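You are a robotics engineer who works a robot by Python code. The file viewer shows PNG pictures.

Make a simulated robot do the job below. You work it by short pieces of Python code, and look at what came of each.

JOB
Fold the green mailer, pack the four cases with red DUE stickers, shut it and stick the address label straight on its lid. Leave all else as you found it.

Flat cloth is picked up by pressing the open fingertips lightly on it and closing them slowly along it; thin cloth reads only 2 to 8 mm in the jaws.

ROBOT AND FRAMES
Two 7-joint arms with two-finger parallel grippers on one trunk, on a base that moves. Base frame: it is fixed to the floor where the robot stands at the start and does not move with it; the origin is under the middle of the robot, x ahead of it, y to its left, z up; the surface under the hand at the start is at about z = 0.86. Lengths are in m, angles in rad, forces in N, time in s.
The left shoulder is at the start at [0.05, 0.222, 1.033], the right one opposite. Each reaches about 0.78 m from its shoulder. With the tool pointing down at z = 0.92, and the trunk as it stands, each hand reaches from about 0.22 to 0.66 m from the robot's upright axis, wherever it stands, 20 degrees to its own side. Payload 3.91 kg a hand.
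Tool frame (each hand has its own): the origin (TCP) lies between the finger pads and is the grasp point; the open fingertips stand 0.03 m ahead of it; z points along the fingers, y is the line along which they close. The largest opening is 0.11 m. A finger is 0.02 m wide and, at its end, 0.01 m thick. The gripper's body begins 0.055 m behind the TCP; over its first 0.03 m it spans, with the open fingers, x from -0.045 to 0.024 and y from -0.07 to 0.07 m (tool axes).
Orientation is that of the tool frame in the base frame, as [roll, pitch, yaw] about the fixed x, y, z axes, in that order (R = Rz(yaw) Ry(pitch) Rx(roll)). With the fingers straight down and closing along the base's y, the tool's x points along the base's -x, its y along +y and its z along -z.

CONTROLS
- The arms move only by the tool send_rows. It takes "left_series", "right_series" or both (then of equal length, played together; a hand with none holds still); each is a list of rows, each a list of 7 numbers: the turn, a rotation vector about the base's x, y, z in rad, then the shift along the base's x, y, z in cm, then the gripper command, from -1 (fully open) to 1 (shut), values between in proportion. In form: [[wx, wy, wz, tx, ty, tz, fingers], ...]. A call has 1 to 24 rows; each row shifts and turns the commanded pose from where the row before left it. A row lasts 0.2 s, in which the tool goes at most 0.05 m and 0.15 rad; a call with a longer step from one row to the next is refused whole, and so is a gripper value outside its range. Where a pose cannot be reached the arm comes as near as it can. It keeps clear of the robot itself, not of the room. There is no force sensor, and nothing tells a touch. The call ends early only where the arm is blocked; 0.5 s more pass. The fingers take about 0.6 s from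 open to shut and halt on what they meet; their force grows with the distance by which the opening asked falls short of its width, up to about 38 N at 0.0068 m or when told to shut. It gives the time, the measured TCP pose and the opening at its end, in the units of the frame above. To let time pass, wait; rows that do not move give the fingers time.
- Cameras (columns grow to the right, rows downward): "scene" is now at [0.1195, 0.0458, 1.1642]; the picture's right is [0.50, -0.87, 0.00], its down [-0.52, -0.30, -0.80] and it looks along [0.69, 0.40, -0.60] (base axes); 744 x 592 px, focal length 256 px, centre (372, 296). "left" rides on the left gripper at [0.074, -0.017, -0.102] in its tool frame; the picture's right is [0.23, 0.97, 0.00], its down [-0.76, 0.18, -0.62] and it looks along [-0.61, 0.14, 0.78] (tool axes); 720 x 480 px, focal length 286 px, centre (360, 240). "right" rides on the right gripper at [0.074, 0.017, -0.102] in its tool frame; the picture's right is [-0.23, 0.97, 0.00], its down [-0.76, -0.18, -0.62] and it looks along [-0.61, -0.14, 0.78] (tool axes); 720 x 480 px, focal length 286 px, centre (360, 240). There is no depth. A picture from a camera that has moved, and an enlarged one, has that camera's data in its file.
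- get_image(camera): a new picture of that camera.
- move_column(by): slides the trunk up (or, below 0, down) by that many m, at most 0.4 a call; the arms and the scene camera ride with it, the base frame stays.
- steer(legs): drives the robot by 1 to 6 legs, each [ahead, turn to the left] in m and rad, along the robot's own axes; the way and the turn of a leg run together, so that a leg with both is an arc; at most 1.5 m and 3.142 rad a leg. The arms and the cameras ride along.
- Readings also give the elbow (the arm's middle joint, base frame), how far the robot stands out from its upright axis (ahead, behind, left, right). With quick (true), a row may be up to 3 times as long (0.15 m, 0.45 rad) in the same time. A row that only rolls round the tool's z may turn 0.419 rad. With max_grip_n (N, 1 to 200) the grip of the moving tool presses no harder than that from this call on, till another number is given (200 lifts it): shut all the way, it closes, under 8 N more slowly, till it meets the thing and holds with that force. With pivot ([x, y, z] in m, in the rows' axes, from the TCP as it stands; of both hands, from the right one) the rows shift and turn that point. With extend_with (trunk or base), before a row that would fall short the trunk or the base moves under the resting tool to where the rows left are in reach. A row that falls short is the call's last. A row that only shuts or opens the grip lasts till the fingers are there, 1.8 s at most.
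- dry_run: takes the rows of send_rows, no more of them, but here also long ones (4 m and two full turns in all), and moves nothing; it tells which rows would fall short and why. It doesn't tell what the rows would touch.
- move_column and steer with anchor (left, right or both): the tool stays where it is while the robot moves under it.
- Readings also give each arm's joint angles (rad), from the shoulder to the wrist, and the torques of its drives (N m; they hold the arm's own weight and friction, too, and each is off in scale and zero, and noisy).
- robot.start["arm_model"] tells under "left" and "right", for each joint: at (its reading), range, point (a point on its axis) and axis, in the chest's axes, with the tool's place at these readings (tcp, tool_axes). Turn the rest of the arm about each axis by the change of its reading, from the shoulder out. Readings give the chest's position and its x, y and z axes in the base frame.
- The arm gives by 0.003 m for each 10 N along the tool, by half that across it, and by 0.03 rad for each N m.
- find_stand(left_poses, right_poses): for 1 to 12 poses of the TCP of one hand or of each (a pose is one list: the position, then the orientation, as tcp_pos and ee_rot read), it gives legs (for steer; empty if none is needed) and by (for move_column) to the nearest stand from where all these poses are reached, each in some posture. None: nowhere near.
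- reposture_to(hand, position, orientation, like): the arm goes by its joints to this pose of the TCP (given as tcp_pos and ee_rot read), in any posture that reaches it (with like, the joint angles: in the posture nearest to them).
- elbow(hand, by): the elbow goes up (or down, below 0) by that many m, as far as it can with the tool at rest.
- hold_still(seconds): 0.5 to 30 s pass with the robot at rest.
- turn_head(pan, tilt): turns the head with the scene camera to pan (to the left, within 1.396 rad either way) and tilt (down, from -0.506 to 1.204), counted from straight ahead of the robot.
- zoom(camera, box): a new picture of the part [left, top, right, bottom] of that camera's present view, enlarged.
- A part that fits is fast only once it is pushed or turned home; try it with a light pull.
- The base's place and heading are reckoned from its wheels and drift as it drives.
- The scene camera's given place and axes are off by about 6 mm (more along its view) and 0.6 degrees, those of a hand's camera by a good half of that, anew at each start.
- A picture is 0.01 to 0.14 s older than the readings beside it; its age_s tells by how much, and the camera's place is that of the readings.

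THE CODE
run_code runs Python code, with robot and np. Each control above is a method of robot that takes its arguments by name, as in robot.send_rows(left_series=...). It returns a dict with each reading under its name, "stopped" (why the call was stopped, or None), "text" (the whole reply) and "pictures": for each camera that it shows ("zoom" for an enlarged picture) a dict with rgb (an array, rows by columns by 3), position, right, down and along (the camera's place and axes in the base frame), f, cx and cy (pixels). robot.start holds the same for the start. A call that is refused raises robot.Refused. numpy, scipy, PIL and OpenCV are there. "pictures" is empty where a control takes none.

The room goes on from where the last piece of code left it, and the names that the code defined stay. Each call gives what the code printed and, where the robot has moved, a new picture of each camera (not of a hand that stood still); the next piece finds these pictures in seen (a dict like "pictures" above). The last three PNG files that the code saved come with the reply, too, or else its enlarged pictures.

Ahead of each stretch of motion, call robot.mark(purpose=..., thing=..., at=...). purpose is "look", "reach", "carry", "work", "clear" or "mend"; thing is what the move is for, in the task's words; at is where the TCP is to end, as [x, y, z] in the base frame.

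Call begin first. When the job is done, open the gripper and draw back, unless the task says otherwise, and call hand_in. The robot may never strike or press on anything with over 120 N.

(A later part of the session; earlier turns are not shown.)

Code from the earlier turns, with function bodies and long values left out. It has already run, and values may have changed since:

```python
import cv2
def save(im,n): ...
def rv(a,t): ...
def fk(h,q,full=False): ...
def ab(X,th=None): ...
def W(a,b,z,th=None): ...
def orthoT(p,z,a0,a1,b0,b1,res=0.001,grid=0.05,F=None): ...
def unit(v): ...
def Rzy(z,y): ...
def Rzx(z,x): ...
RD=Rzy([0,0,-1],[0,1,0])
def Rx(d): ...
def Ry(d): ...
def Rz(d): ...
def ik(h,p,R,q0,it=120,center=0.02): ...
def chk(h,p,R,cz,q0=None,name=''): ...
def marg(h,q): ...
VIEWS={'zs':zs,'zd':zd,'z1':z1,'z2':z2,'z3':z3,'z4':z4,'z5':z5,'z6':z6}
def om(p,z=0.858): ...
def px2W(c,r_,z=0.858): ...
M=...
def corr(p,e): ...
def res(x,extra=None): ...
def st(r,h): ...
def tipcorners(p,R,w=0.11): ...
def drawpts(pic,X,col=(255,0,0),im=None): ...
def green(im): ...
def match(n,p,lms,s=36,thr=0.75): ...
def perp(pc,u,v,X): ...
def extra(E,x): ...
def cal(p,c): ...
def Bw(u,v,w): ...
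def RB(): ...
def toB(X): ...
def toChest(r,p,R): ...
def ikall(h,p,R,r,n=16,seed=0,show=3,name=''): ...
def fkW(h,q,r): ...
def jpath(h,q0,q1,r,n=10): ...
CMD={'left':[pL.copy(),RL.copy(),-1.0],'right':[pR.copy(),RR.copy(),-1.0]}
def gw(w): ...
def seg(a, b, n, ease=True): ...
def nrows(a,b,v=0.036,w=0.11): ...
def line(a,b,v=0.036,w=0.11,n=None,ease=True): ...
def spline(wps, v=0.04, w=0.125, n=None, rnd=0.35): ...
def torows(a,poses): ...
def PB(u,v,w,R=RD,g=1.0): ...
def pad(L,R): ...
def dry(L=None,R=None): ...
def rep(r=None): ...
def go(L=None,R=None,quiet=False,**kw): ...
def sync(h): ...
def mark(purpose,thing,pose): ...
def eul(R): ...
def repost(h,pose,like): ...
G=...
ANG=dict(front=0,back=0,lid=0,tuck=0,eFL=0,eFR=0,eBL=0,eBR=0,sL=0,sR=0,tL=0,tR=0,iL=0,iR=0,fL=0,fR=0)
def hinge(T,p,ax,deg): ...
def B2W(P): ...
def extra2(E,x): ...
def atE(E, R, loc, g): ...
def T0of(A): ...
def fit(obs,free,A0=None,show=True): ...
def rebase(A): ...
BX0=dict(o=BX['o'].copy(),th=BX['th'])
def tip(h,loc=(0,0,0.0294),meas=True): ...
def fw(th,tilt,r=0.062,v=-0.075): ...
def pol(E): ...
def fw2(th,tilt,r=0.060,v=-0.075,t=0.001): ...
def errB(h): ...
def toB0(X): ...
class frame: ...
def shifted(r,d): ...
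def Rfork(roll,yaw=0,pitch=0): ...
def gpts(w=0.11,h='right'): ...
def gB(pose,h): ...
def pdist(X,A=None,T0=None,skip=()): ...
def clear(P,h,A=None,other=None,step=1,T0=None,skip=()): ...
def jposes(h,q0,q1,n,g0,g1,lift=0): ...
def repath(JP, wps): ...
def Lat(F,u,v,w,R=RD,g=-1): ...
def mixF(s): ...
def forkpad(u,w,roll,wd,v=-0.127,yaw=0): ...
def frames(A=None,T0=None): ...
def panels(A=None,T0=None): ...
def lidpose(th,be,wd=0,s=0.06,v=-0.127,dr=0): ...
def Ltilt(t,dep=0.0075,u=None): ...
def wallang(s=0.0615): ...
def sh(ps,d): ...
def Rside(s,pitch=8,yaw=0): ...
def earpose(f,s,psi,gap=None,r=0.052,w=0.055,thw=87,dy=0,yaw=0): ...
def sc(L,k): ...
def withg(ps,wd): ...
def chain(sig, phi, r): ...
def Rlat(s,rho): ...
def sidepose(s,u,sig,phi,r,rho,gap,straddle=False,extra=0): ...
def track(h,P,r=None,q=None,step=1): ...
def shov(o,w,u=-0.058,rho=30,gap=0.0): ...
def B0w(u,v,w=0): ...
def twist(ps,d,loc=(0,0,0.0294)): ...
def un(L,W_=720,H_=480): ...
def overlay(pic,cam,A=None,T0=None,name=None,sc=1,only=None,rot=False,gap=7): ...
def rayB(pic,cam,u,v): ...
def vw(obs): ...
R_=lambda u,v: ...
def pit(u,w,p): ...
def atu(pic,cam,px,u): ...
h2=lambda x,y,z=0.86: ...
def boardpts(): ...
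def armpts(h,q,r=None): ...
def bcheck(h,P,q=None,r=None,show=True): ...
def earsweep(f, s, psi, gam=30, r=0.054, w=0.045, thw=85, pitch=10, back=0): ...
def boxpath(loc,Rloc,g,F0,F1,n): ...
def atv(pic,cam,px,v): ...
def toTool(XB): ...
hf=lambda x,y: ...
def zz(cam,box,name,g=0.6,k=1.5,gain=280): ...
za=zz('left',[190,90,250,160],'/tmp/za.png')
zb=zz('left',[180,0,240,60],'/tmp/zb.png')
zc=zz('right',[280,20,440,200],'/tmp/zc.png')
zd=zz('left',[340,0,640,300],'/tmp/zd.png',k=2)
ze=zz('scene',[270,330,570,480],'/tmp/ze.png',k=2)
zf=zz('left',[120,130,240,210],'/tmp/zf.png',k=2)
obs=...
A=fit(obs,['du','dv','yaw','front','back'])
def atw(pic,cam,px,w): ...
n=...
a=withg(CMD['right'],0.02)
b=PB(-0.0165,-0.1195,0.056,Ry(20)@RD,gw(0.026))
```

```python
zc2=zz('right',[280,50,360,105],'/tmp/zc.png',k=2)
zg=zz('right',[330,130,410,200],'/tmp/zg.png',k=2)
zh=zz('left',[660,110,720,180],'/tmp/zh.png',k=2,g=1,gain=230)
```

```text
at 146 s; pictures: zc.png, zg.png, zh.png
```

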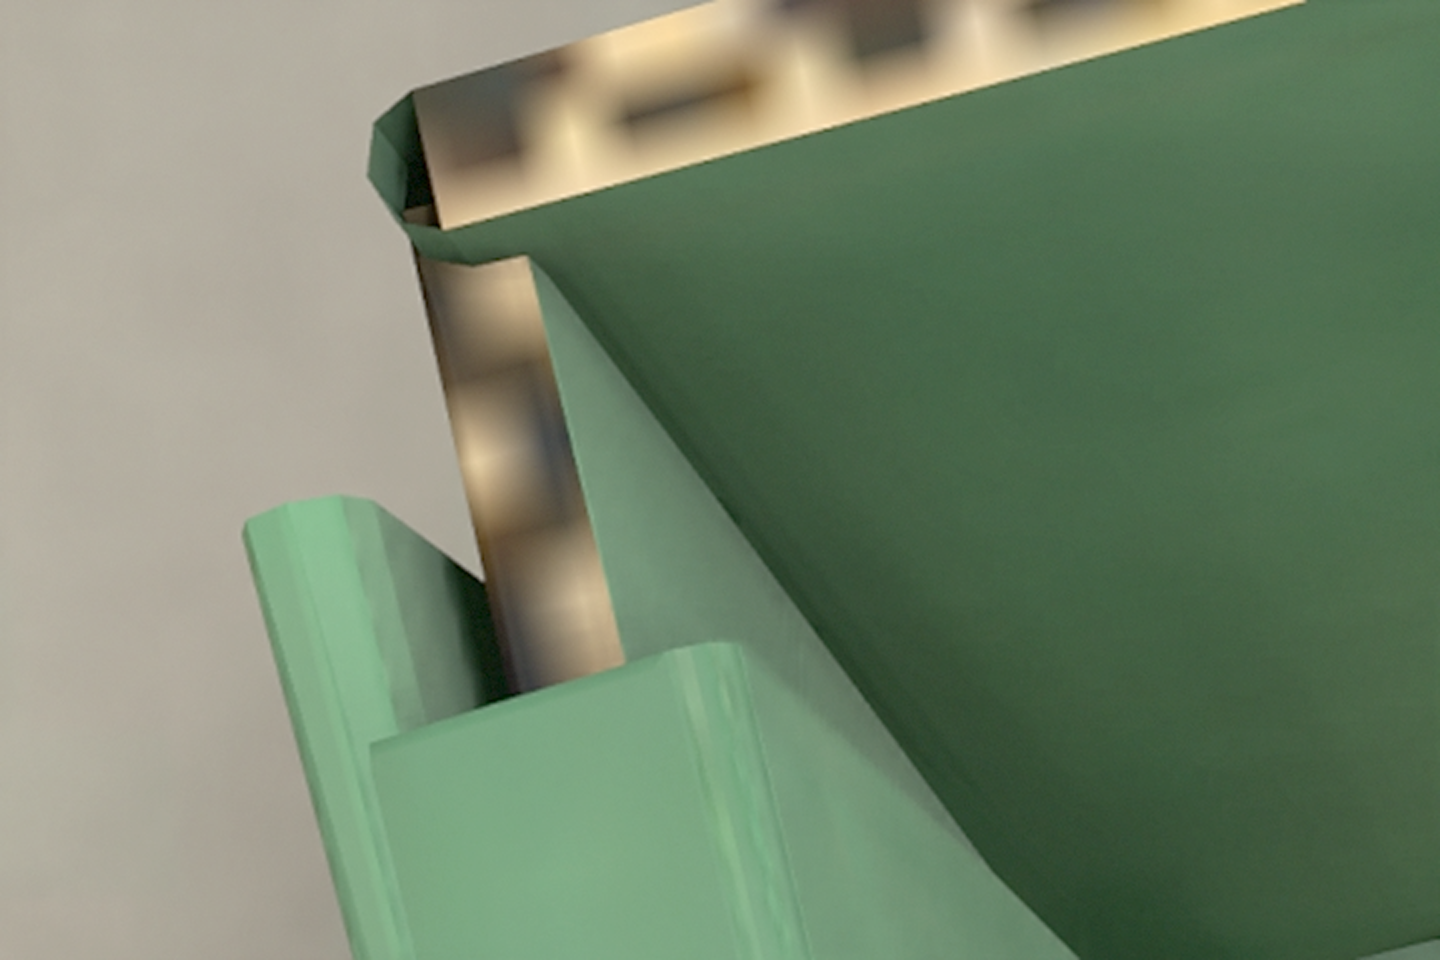

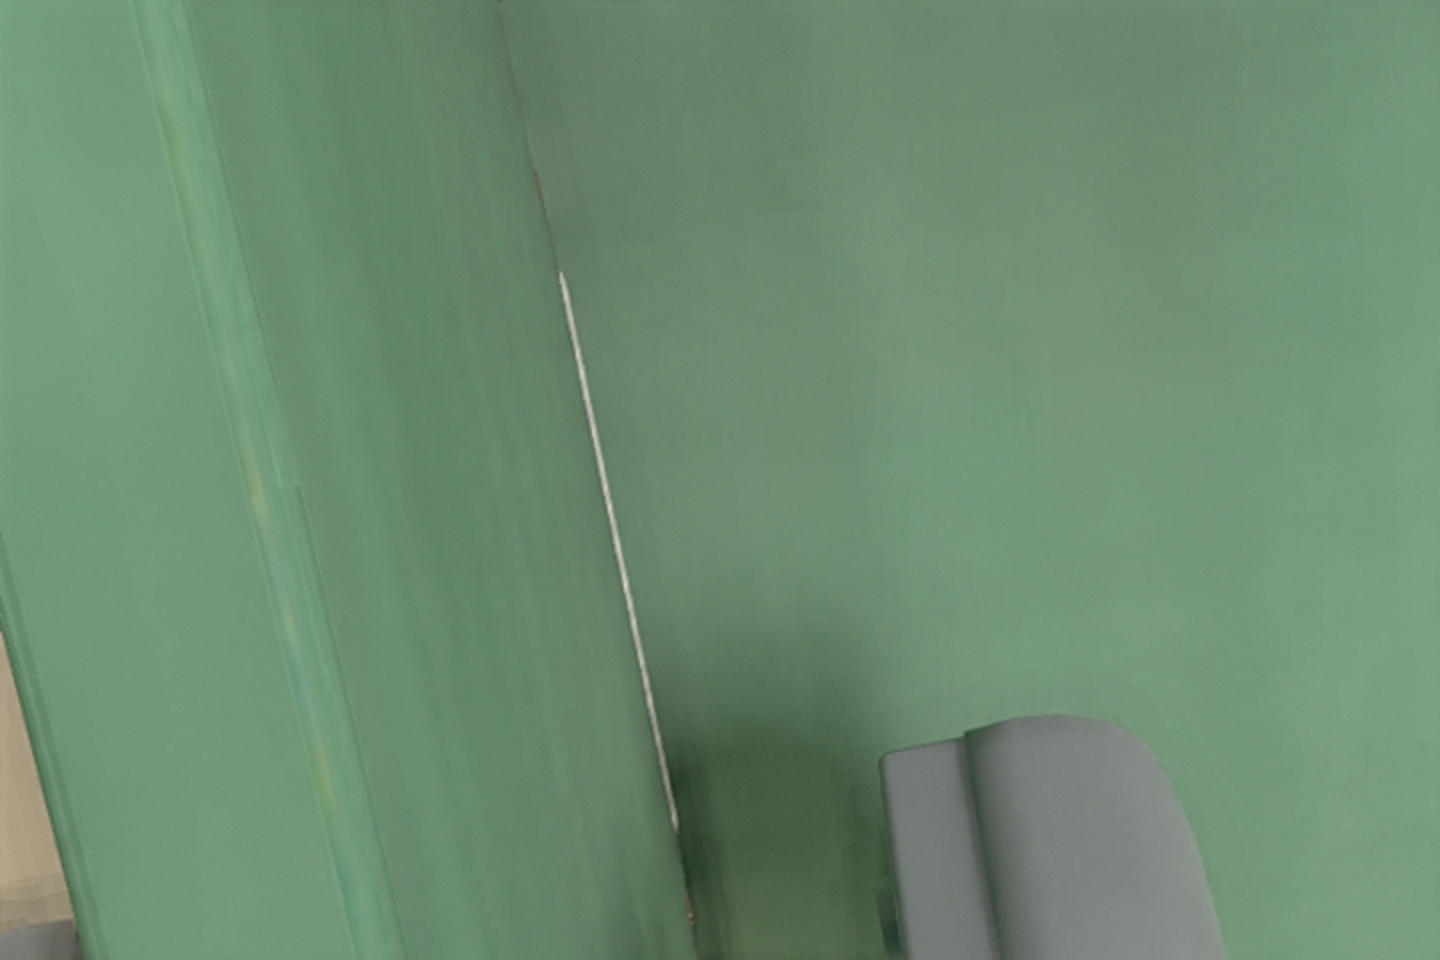

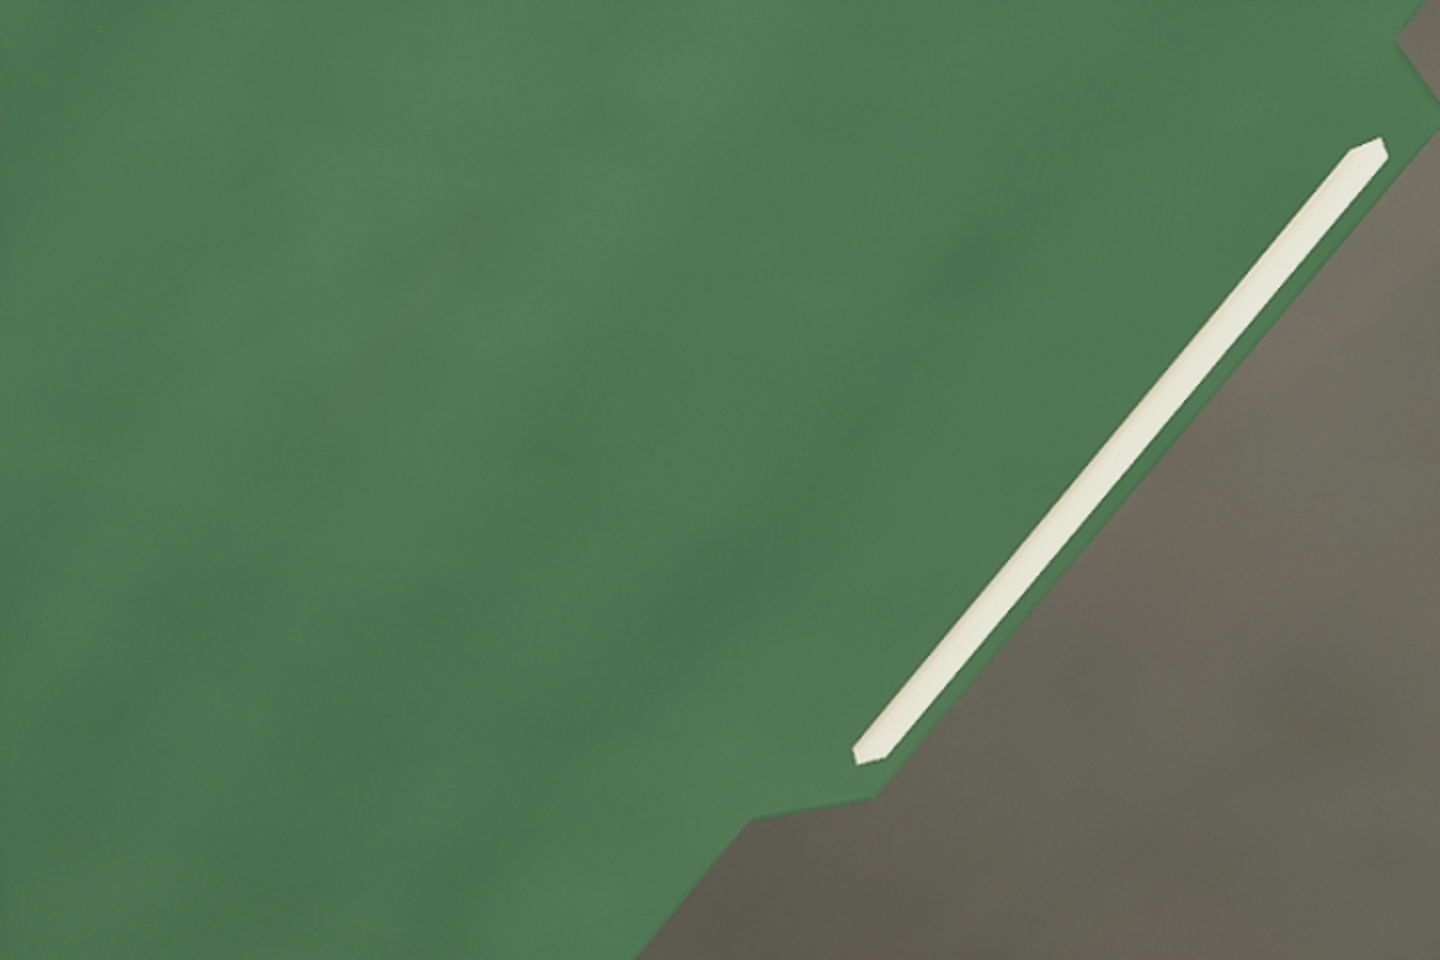

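```python
pics={}
for k,v in list(globals().items()):
    if isinstance(v,dict):
        if 'rgb' in v: pics[k]=v
        else:
            for k2,v2 in v.items():
                if isinstance(v2,dict) and 'rgb' in v2: pics[f'{k}[{k2}]']=v2
                elif k2=='pictures' and isinstance(v2,dict):
                    for k3,v3 in v2.items(): pics[f'{k}.pictures[{k3}]']=v3
ims=[]
for k,p in pics.items():
    im=cv2.resize(p['rgb'],(240,170)); cv2.putText(im,k[:26],(2,14),0,0.5,(255,255,0),2); ims.append(im)
print(len(ims))
n=int(np.ceil(len(ims)/7))*7; ims+= [np.zeros_like(ims[0])]*(n-len(ims))
M=np.vstack([np.hstack(ims[i:i+7]) for i in range(0,n,7)])
save(M[:170*7],'/tmp/m1.png')
if M.shape[0]>170*7: save(M[170*7:170*14],'/tmp/m2.png')
```

```text
Traceback (most recent call last):
  File "code104", line 7, in <module>
    for k2,v2 in v.items():
                 ~~~~~~~^^
RuntimeError: dictionary changed size during iteration
at 146 s; pictures: none, as the robot has not moved
```

```python
pics=None; out_={}
for k,v in list(globals().items()):
    if k=='out_': continue
    if isinstance(v,dict):
        if 'rgb' in v: out_[k]=v
        else:
            for k2,v2 in list(v.items()):
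                if isinstance(v2,dict) and 'rgb' in v2: out_[f'{k}[{k2}]']=v2
                elif k2=='pictures' and isinstance(v2,dict):
                    for k3,v3 in v2.items(): out_[f'{k}.p[{k3}]']=v3
pics=out_; ims=[]
for k,p in pics.items():
    im=cv2.resize(p['rgb'],(240,170)); cv2.putText(im,k[:26],(2,14),0,0.5,(255,255,0),2); ims.append(im)
print(len(ims))
n=int(np.ceil(len(ims)/7))*7; ims+= [np.zeros_like(ims[0])]*(n-len(ims))
M=np.vstack([np.hstack(ims[i:i+7]) for i in range(0,n,7)])
save(M[:170*7],'/tmp/m1.png')
if M.shape[0]>170*7: save(M[170*7:170*14],'/tmp/m2.png')
```

```text
137
at 146 s; pictures: m1.png, m2.png
```

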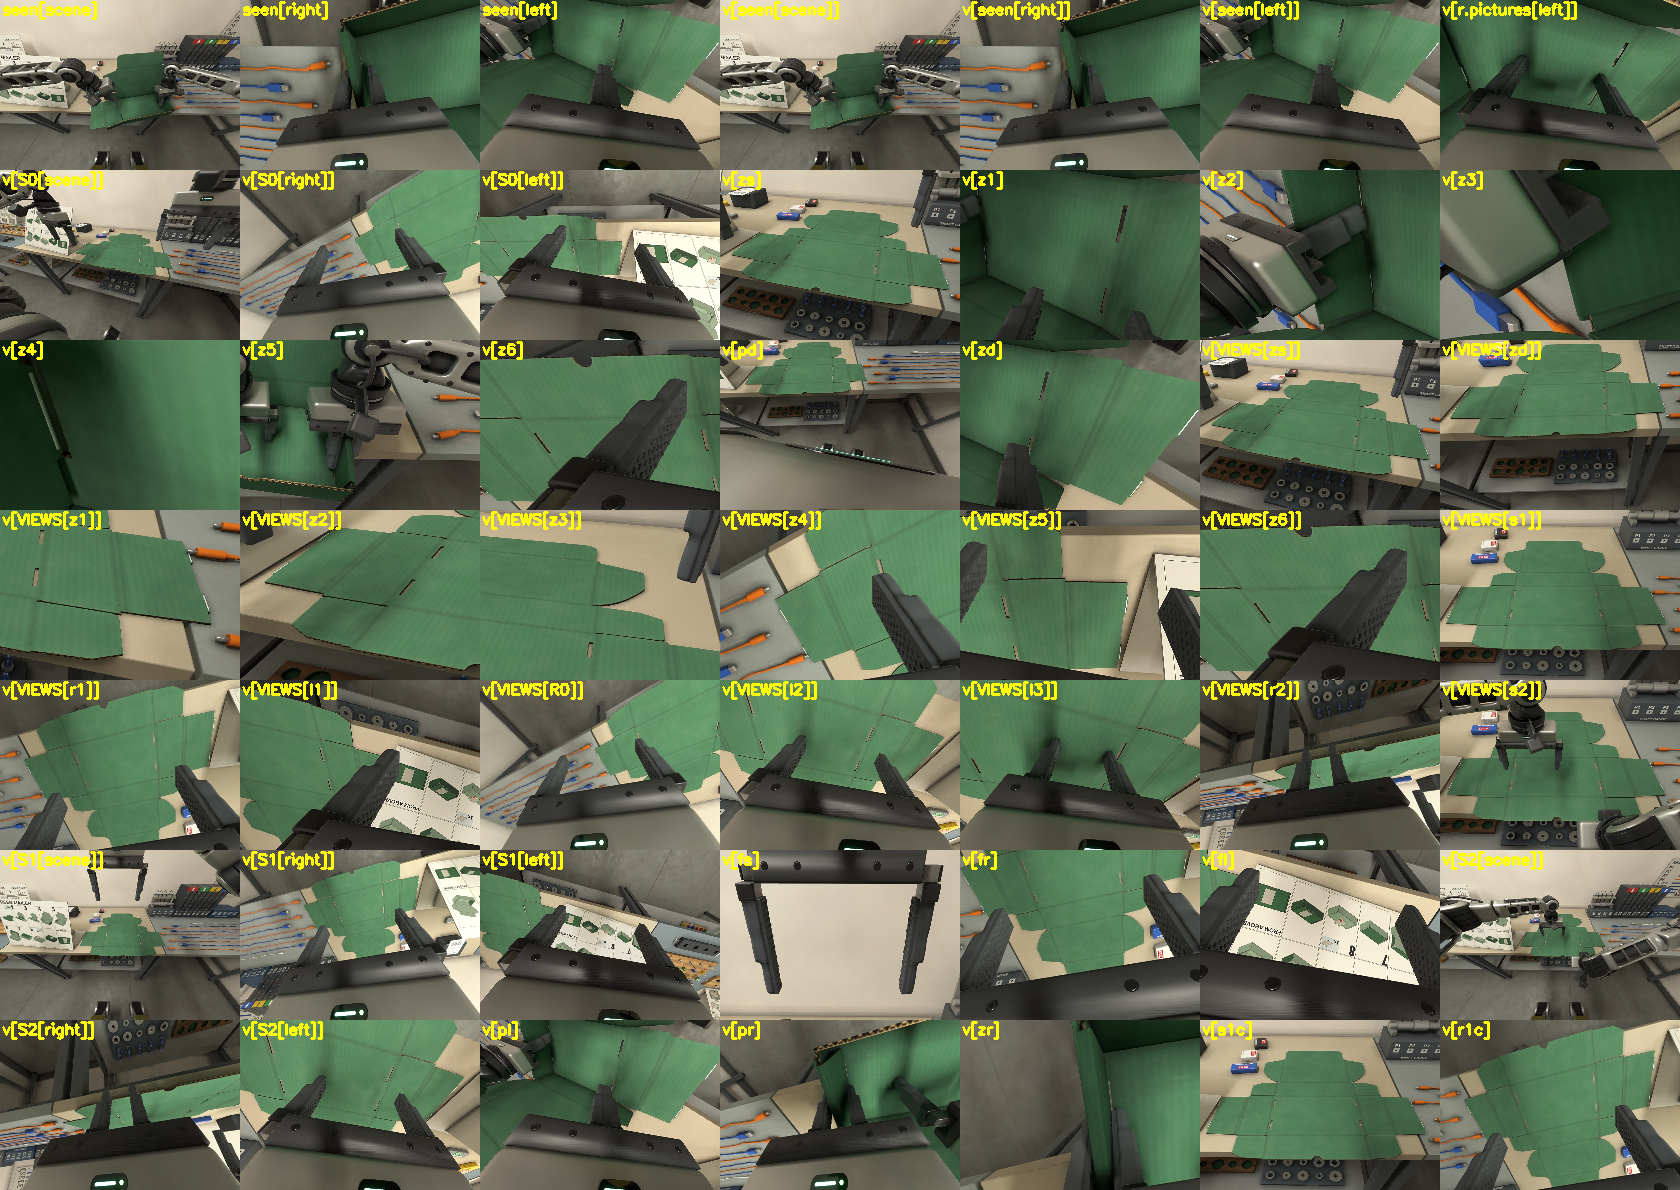

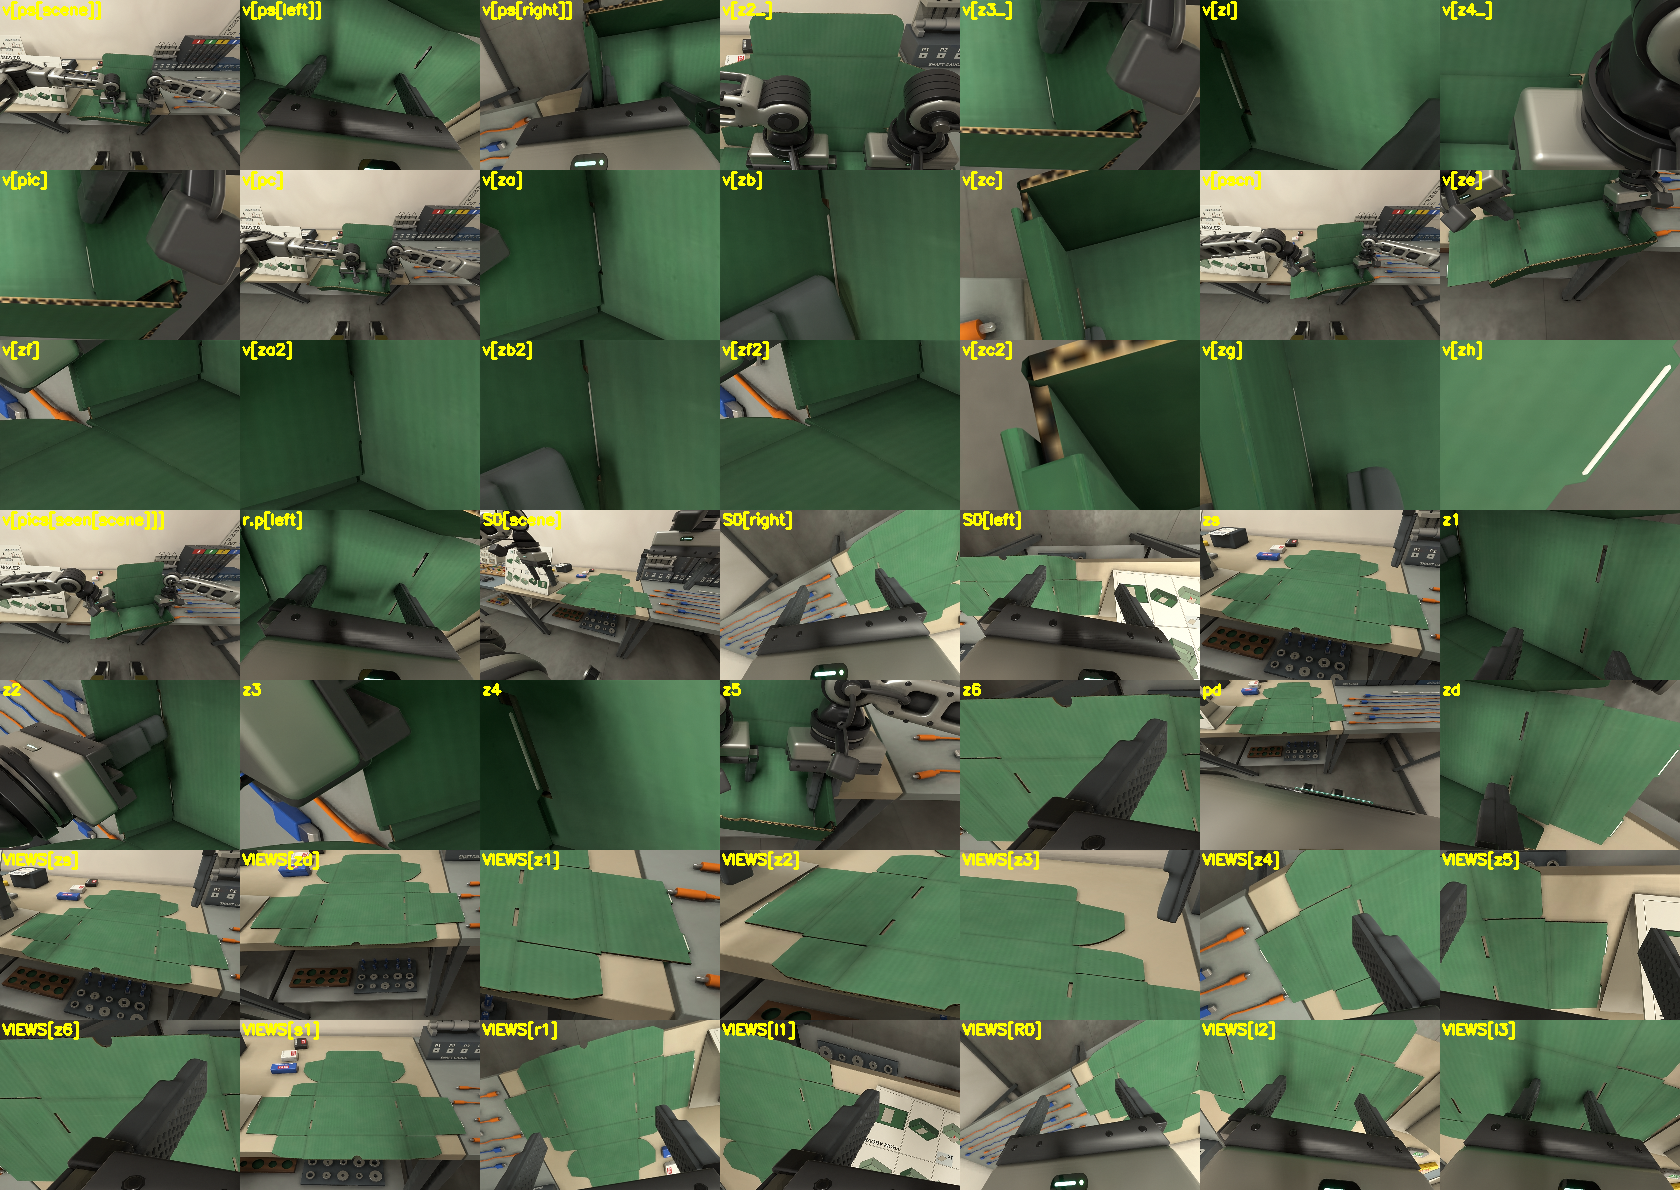

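```python
print(list(VIEWS.keys()))
o1=orthoT(cal(VIEWS['z5'],'left'),0.003,-0.17,0.0,0.09,0.30,res=0.0002,grid=0.01,F=B0w)
o2=orthoT(cal(VIEWS['l2'],'left'),0.003,-0.17,0.0,0.09,0.30,res=0.0002,grid=0.01,F=B0w)
save(o1,'/tmp/o1.png'); save(o2,'/tmp/o2.png')
```

```text
['zs', 'zd', 'z1', 'z2', 'z3', 'z4', 'z5', 'z6', 's1', 'r1', 'l1', 'R0', 'l2', 'l3', 'r2', 's2']
Traceback (most recent call last):
  File "code106", line 3, in <module>
    o1=orthoT(cal(VIEWS['z5'],'left'),0.003,-0.17,0.0,0.09,0.30,res=0.0002,grid=0.01,F=B0w)
  File "code10", line 8, in orthoT
    P=np.moveaxis((F or W)(A,B,np.full_like(A,z)),0,-1)
                  ~~~~~~~~^^^^^^^^^^^^^^^^^^^^^^^
  File "code72", line 2, in B0w
    def B0w(u,v,w=0): return BX0['o']+rv([0,0,1],BX0['th'])@np.array([u,v,w])
                                      ~~~~~~~~~~~~~~~~~~~~~^~~~~~~~~~~~~~~~~~
ValueError: matmul: Input operand 1 has a mismatch in its core dimension 0, with gufunc signature (n?,k),(k,m?)->(n?,m?) (size 850 is different from 3)
at 146 s; pictures: none, as the robot has not moved
```

```python
def Fw(F):
    def f(u,v,w):
        c,s=np.cos(F['th']),np.sin(F['th']); return np.array([F['o'][0]+c*u-s*v,F['o'][1]+s*u+c*v,F['o'][2]+w+0*u])
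    return f
o1=orthoT(cal(VIEWS['z5'],'left'),0.003,-0.17,0.0,0.09,0.30,res=0.0002,grid=0.01,F=Fw(BX0))
o2=orthoT(cal(VIEWS['l2'],'left'),0.003,-0.17,0.0,0.09,0.30,res=0.0002,grid=0.01,F=Fw(BX0))
save(o1,'/tmp/o1.png'); save(o2,'/tmp/o2.png')
```

```text
at 146 s; pictures: o1.png, o2.png
```

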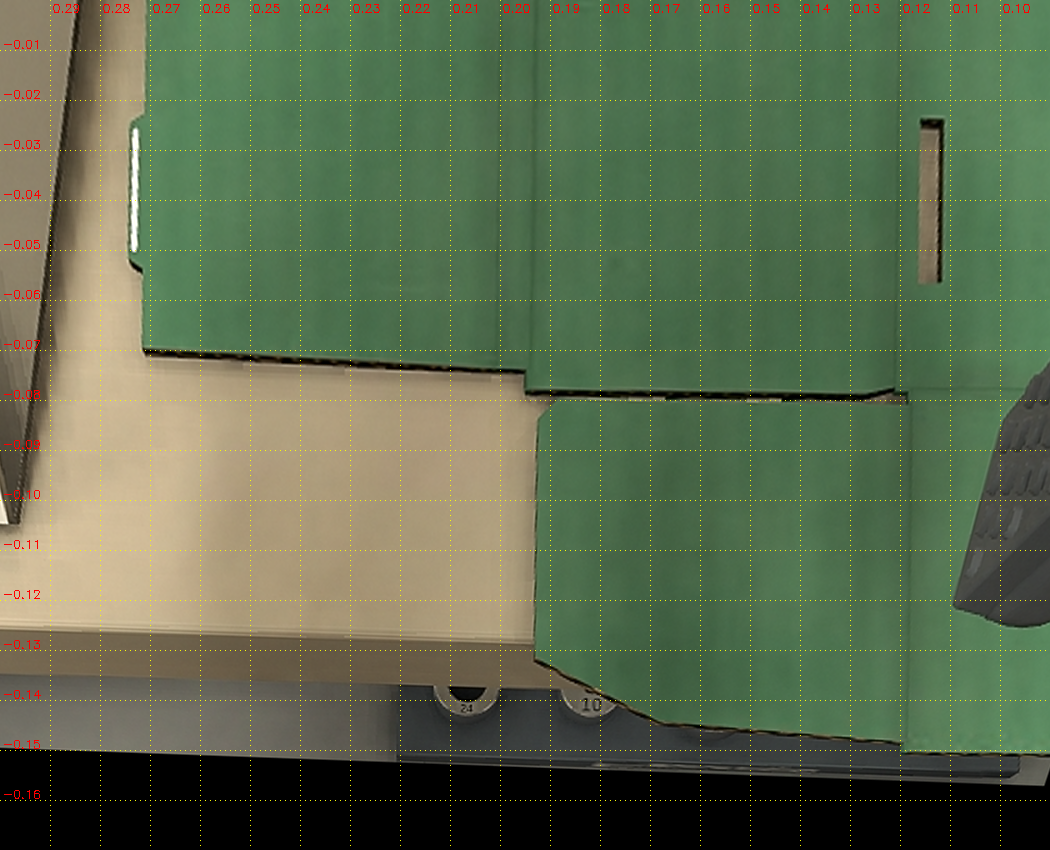

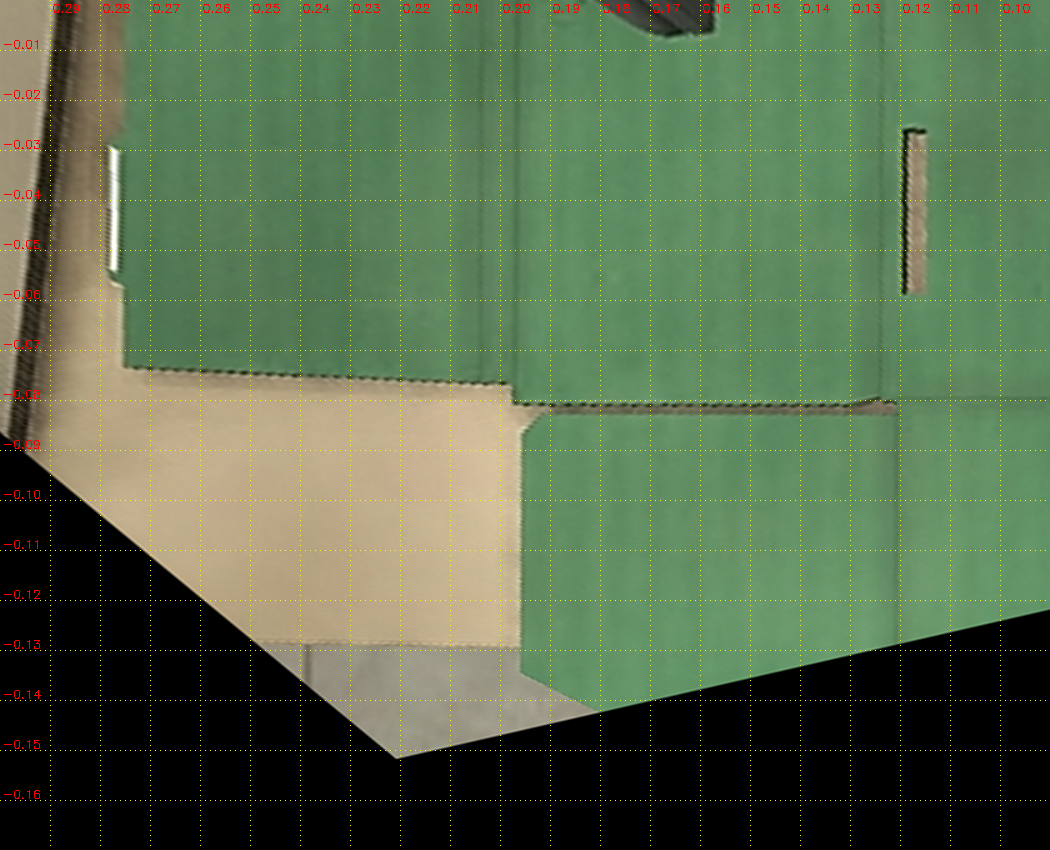

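```python
G['sH']=0.0726; G['strip']=0.0073; G['iH']=0.071
ANG.update(tR=80,iR=100,front=83.4,back=83.4,eFL=-10,eBL=-3)
Rc=Ry(-15)@Rz(-90)@RD
def corner(w,gap,u=-0.022,v=-0.118): return atE([u,v,w],Rc,(0,gap/2,0.0294),gw(gap))
r0=CMD['right']
r1=PB(-0.02,-0.1195,0.116,Ry(12)@RD,gw(0.03))
r2=corner(0.106,0.078,u=-0.024); r3=corner(0.083,0.078)
Rp=spline([r0,r1,r2,r3],w=0.135)
def ltip(u,v,w,R): return atE([u,v,w],R,(0,0,0.0294),1.0)
Rf=Rz(8)@Rlat(1,42)
Lw=[CMD['left'],ltip(0.055,0.200,0.165,Rf),ltip(0.115,0.205,0.178,Rf),ltip(0.124,0.175,0.172,Rf),ltip(0.115,0.158,0.168,Rf)]
Lp=spline(Lw,n=len(Rp),rnd=0.2)
print(len(Rp),len(Lp)); clear(Rp,'right',step=2); clear(Lp,'left',other=Rp,step=1); bcheck('left',Lp+[ltip(0.078,0.158,0.168,Rf)]); track('right',Rp,step=6)
dry(Lp,Rp)
```

```text
16 16
0 [-0.018 -0.119  0.083] minw 0.052 (0.008, 'sR', array([-0.017, -0.133,  0.052])) 
2 [-0.024 -0.119  0.117] minw 0.086 (0.016, 'iR', array([-0.017, -0.103,  0.086])) 
4 [-0.031 -0.119  0.118] minw 0.087 (0.017, 'tR', array([-0.051, -0.133,  0.09 ])) 
6 [-0.039 -0.119  0.119] minw 0.087 (0.015, 'tR', array([-0.062, -0.131,  0.089])) 
8 [-0.047 -0.119  0.121] minw 0.087 (0.014, 'tR', array([-0.073, -0.127,  0.089])) 
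10 [-0.054 -0.118  0.122] minw 0.086 (0.013, 'front', array([-0.083, -0.121,  0.088])) 
12 [-0.062 -0.118  0.123] minw 0.085 (0.013, 'front', array([-0.092, -0.115,  0.087])) 
14 [-0.068 -0.118  0.121] minw 0.081 (0.012, 'front', array([-0.098, -0.109,  0.083])) 
0 [0.012 0.161 0.14 ] minw 0.110 (0.042, 'fL', array([0.058, 0.167, 0.199])) hand 0.181
1 [0.017 0.168 0.146] minw 0.117 (0.038, 'fL', array([0.063, 0.177, 0.205])) hand 0.189
2 [0.023 0.176 0.152] minw 0.123 (0.036, 'fL', array([0.068, 0.188, 0.211])) hand 0.200
3 [0.029 0.185 0.159] minw 0.130 (0.039, 'fL', array([0.073, 0.2  , 0.217])) hand 0.212
4 [0.035 0.193 0.166] minw 0.137 (0.047, 'fL', array([0.078, 0.211, 0.224])) hand 0.224
5 [0.041 0.203 0.174] minw 0.145 (0.042, 'fL', array([0.053, 0.178, 0.156])) hand 0.234
6 [0.047 0.212 0.181] minw 0.153 (0.037, 'fL', array([0.06 , 0.187, 0.164])) hand 0.245
7 [0.057 0.218 0.187] minw 0.159 (0.031, 'fL', array([0.071, 0.193, 0.171])) hand 0.256
8 [0.07  0.221 0.191] minw 0.163 (0.024, 'fL', array([0.084, 0.196, 0.175])) hand 0.265
9 [0.084 0.222 0.194] minw 0.166 (0.021, 'fL', array([0.098, 0.197, 0.178])) hand 0.266
10 [0.098 0.223 0.197] minw 0.169 (0.021, 'fL', array([0.091, 0.196, 0.181])) hand 0.266
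11 [0.11  0.219 0.198] minw 0.170 (0.016, 'fL', array([0.104, 0.192, 0.182])) hand 0.262
12 [0.117 0.209 0.197] minw 0.169 (0.011, 'fL', array([0.111, 0.181, 0.181])) hand 0.251
13 [0.118 0.197 0.194] minw 0.166 (0.009, 'fL', array([0.11 , 0.181, 0.201])) hand 0.238
14 [0.117 0.186 0.192] minw 0.164 (0.006, 'fL', array([0.109, 0.171, 0.198])) hand 0.226
15 [0.112 0.177 0.19 ] minw 0.162 (0.001, 'fL', array([0.103, 0.173, 0.186])) hand 0.218
hand-board 0.081 arm-board 0.103 marg 0.20 maxerr 0.0000 [ 1.29  0.93 -1.21  2.19  1.5  -1.04  1.57]
0 [ 1.41  0.95 -1.57  1.91 -1.5   1.69 -2.38] m 0.32 e 0.000 0.00
6 [ 1.56  1.18 -1.62  2.18 -1.51  1.49 -1.76] m 0.33 e 0.000 0.00
12 [ 1.4   1.35 -1.45  2.43 -1.75  1.4  -0.93] m 0.08 e 0.000 0.00
15 [ 1.28  1.36 -1.44  2.5  -1.95  1.37 -0.62] m 0.02 e 0.000 0.00
every row is in reach
at 146 s; pictures: scene
```

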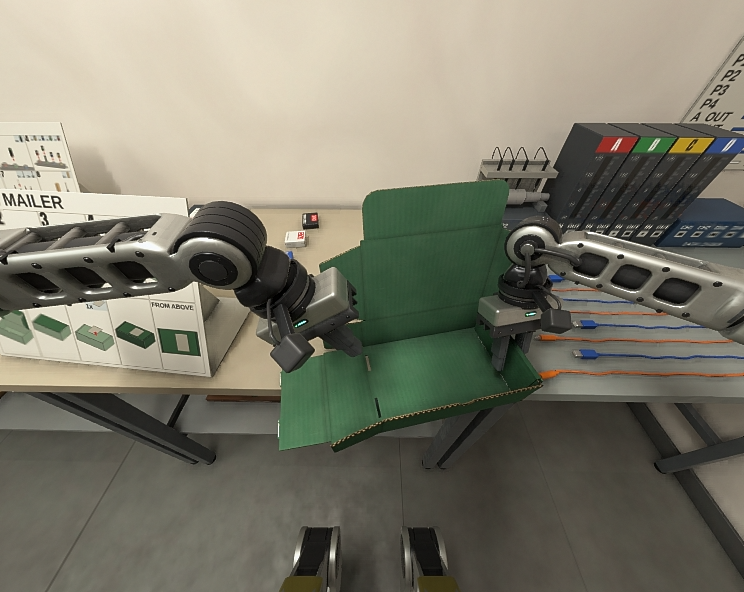

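```python
Rc=Ry(-10.5)@Rz(-90)@RD
r2=corner(0.104,0.078,u=-0.022); r3=corner(0.084,0.078)
Rp=spline([r0,r1,r2,r3],w=0.135)
Lw=[CMD['left'],ltip(0.055,0.200,0.165,Rf),ltip(0.118,0.207,0.178,Rf),ltip(0.130,0.178,0.172,Rf),ltip(0.122,0.158,0.168,Rf)]
Lp=spline(Lw,n=len(Rp),rnd=0.2)
track('right',Rp[-1:]+[corner(0.064,0.06)])
mark('reach','end walls of the mailer',Rp[-1])
go(Lp,Rp)
```

```text
0 [ 1.16  1.31 -1.27  2.45 -1.86  1.48 -0.65] m 0.07 e 0.000 0.00
1 [ 1.15  1.28 -1.33  2.4  -1.92  1.43 -0.65] m 0.11 e 0.000 0.00
l B [0.1199 0.1761 0.1911] err mm [ 0.6 -1.4  1.3] rot [ 0.005  0.006 -0.003] w 0.0001 q [ 1.4   0.9  -1.33  2.    1.63 -0.99  1.41] tq [9.05, 0.77, 10.55, 1.1, 0.29, 0.66, 0.01]
r B [-0.0639 -0.1179  0.106 ] err mm [1.8 0.1 0.2] rot [0.004 0.001 0.001] w 0.0772 q [ 1.09  1.3  -1.19  2.44 -1.86  1.5  -0.66] tq [6.76, 2.71, 4.54, 0.84, -0.04, -0.22, -0.16]
at 149 s; pictures: scene, right, left
```

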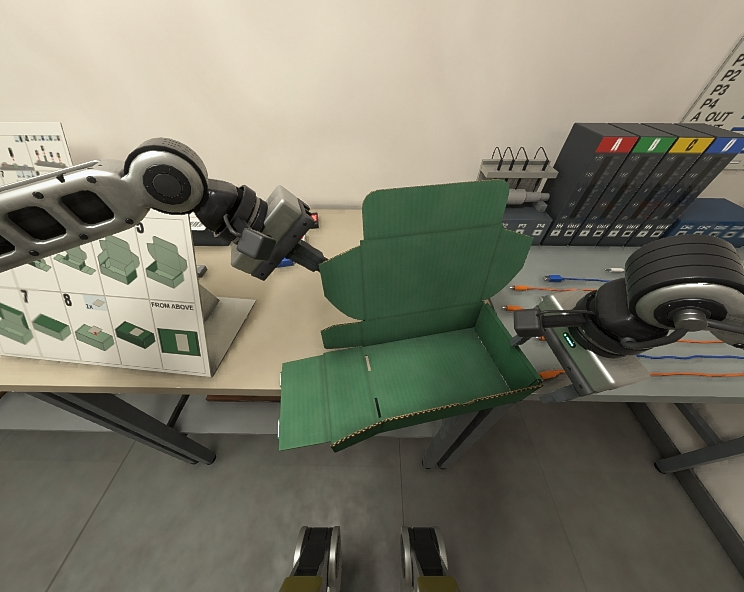

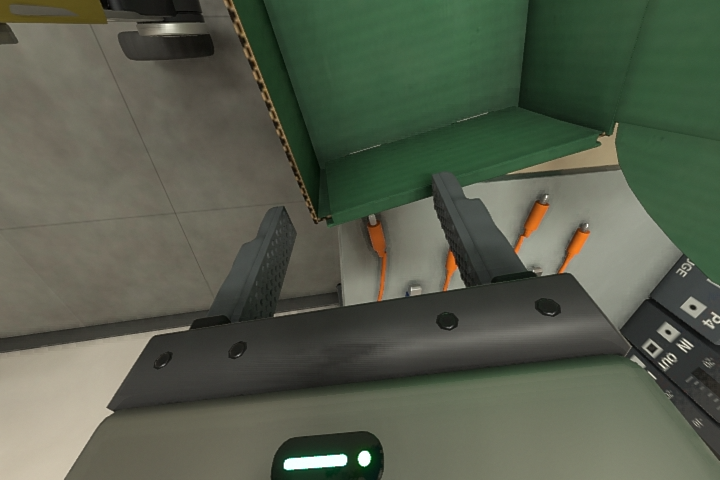

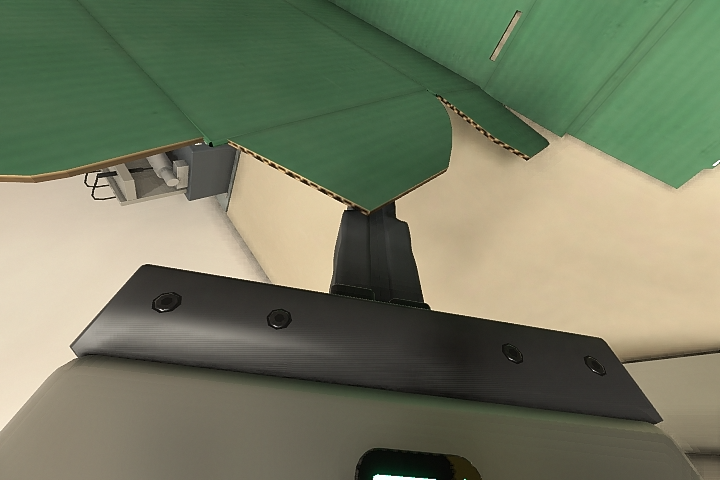

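```python
b0=zz('right',[300,60,630,280],'/tmp/b0.png',k=2)
t=ltip(0.080,0.158,0.170,Rf)
mark('work','back wall of the mailer',t)
go(line(CMD['left'],t,n=4),None)
b1=zz('right',[300,60,630,280],'/tmp/b1.png',k=2)
```

```text
l B [0.0783 0.1771 0.1919] err mm [ 1.  -0.4  0.1] rot [ 0.006  0.004 -0.001] w 0.0001 q [ 1.4   0.94 -1.33  2.18  1.55 -0.98  1.56] tq [8.16, 0.74, 10.12, 0.82, 0.24, 0.61, 0.04]
r B [-0.0638 -0.1179  0.1058] err mm [ 1.9  0.1 -0. ] rot [0.004 0.003 0.003] w 0.0772 q [ 1.09  1.3  -1.19  2.44 -1.86  1.5  -0.66] tq [7.46, 2.46, 4.37, 1.05, -0.11, -0.14, -0.11]
at 151 s; pictures: scene, left, b0.png, b1.png
```

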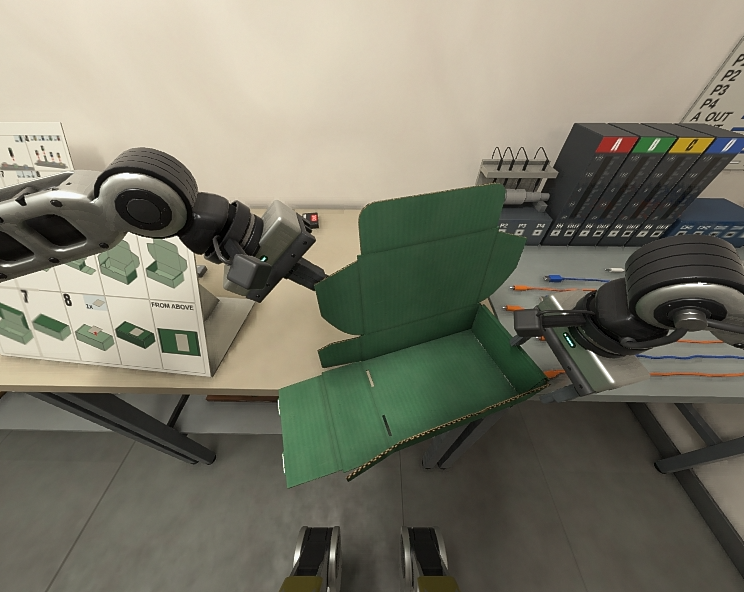

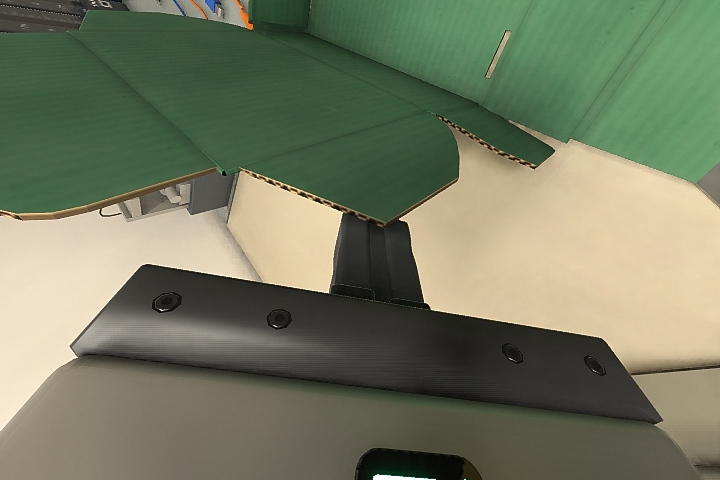

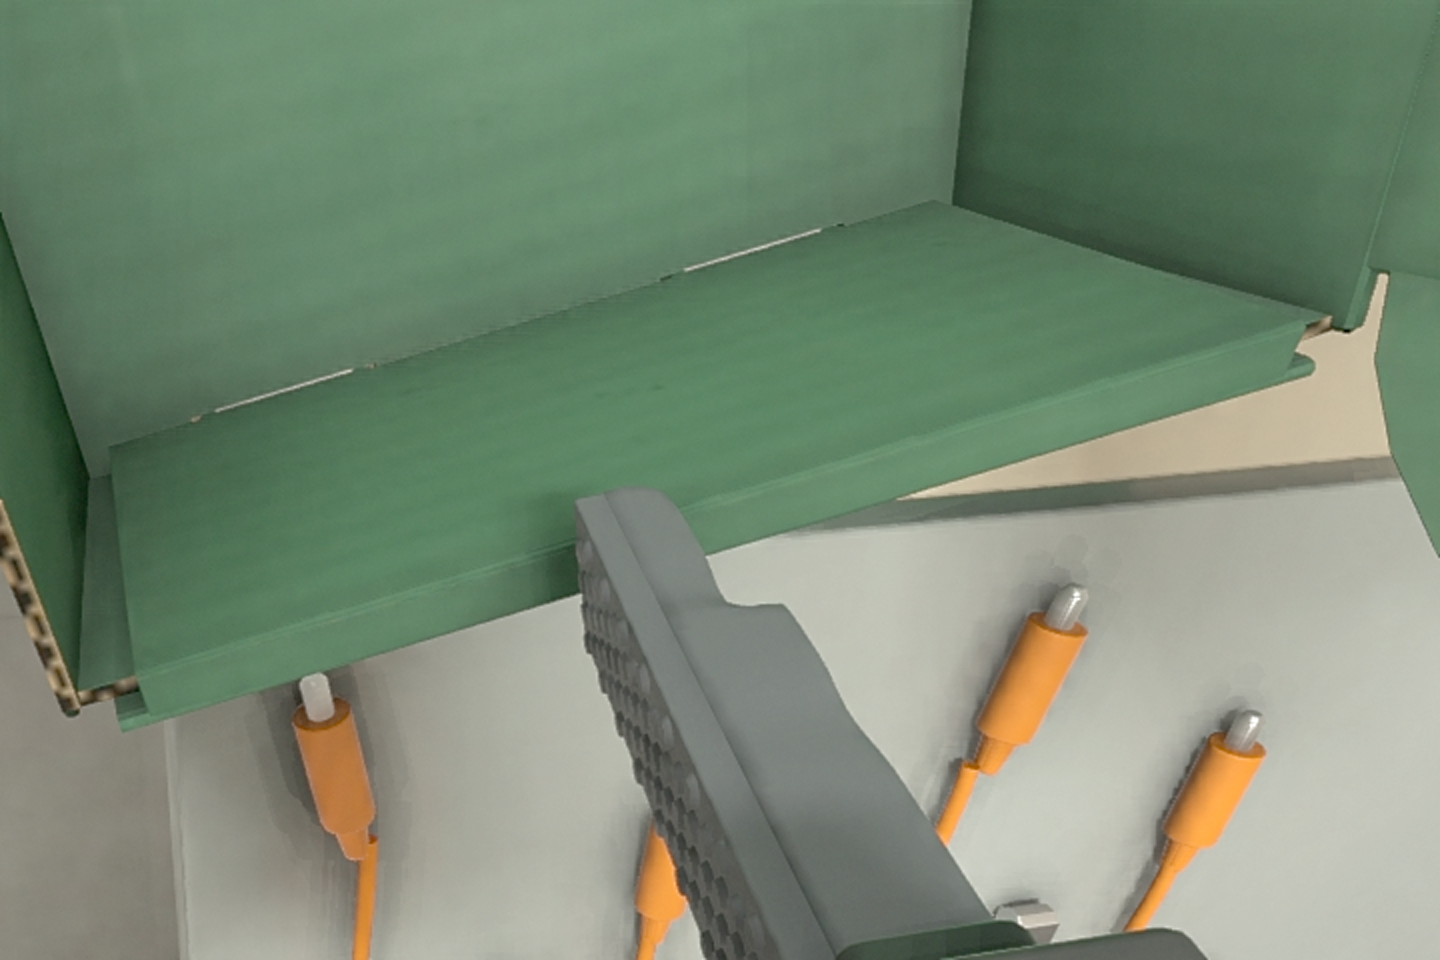

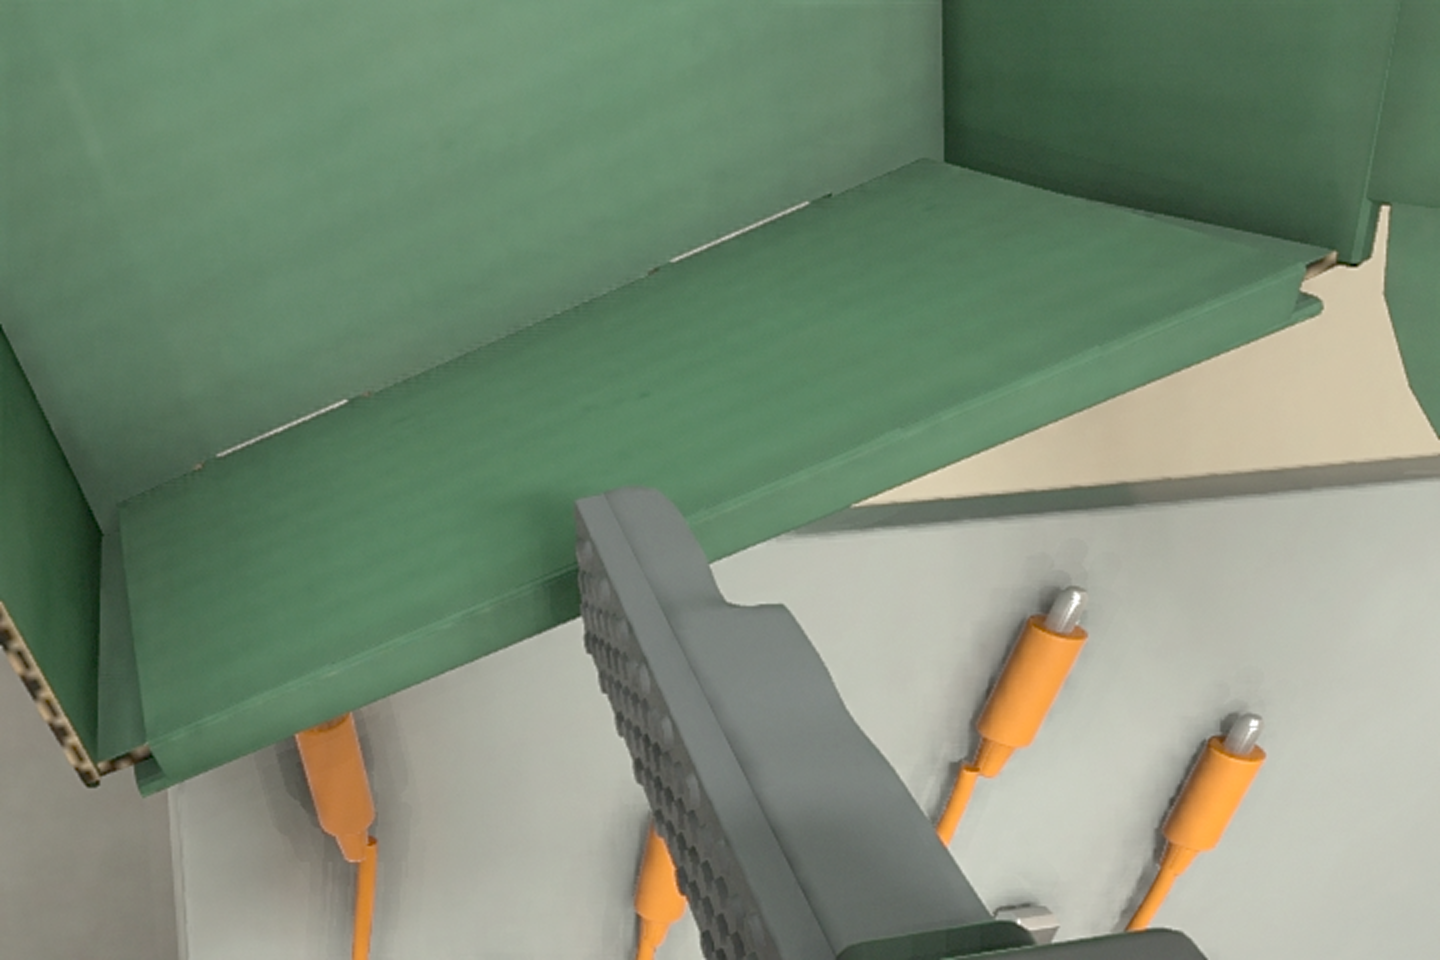

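```python
ze=zz('scene',[260,300,580,500],'/tmp/ze.png',k=2)
# features that I can pick in both right-camera zooms
for z,L in [(b0,[('base',(-0.058,-0.1145),(192,418)),('base',(0.058,-0.1145),(843,224)),('base',(-0.026,-0.1145),(376,364)),('front',(-0.1525,-0.12),(79,708)),('back',(0.1525,-0.112),(1372,268))]),
            (b1,[('base',(-0.058,-0.1145),(193,467)),('base',(0.058,-0.1145),(831,193)),('base',(-0.026,-0.1145),(371,391)),('front',(-0.1525,-0.12),(98,780)),('back',(0.1525,-0.112),(1372,201))])]:
    A=fit([(z,'right',sc(L,2))],['du','dv','yaw','front','back'])
```

```text
{'du': 1.4, 'dv': 1.4, 'yaw': -0.2, 'front': 83.9, 'back': 83.5} res mm [0.6 0.3 0.3 0.  0.2]
{'du': -14.6, 'dv': -0.4, 'yaw': 6.7, 'front': 83.8, 'back': 83.7} res mm [0.9 0.4 0.6 0.  0.3]
at 151 s; pictures: ze.png
```

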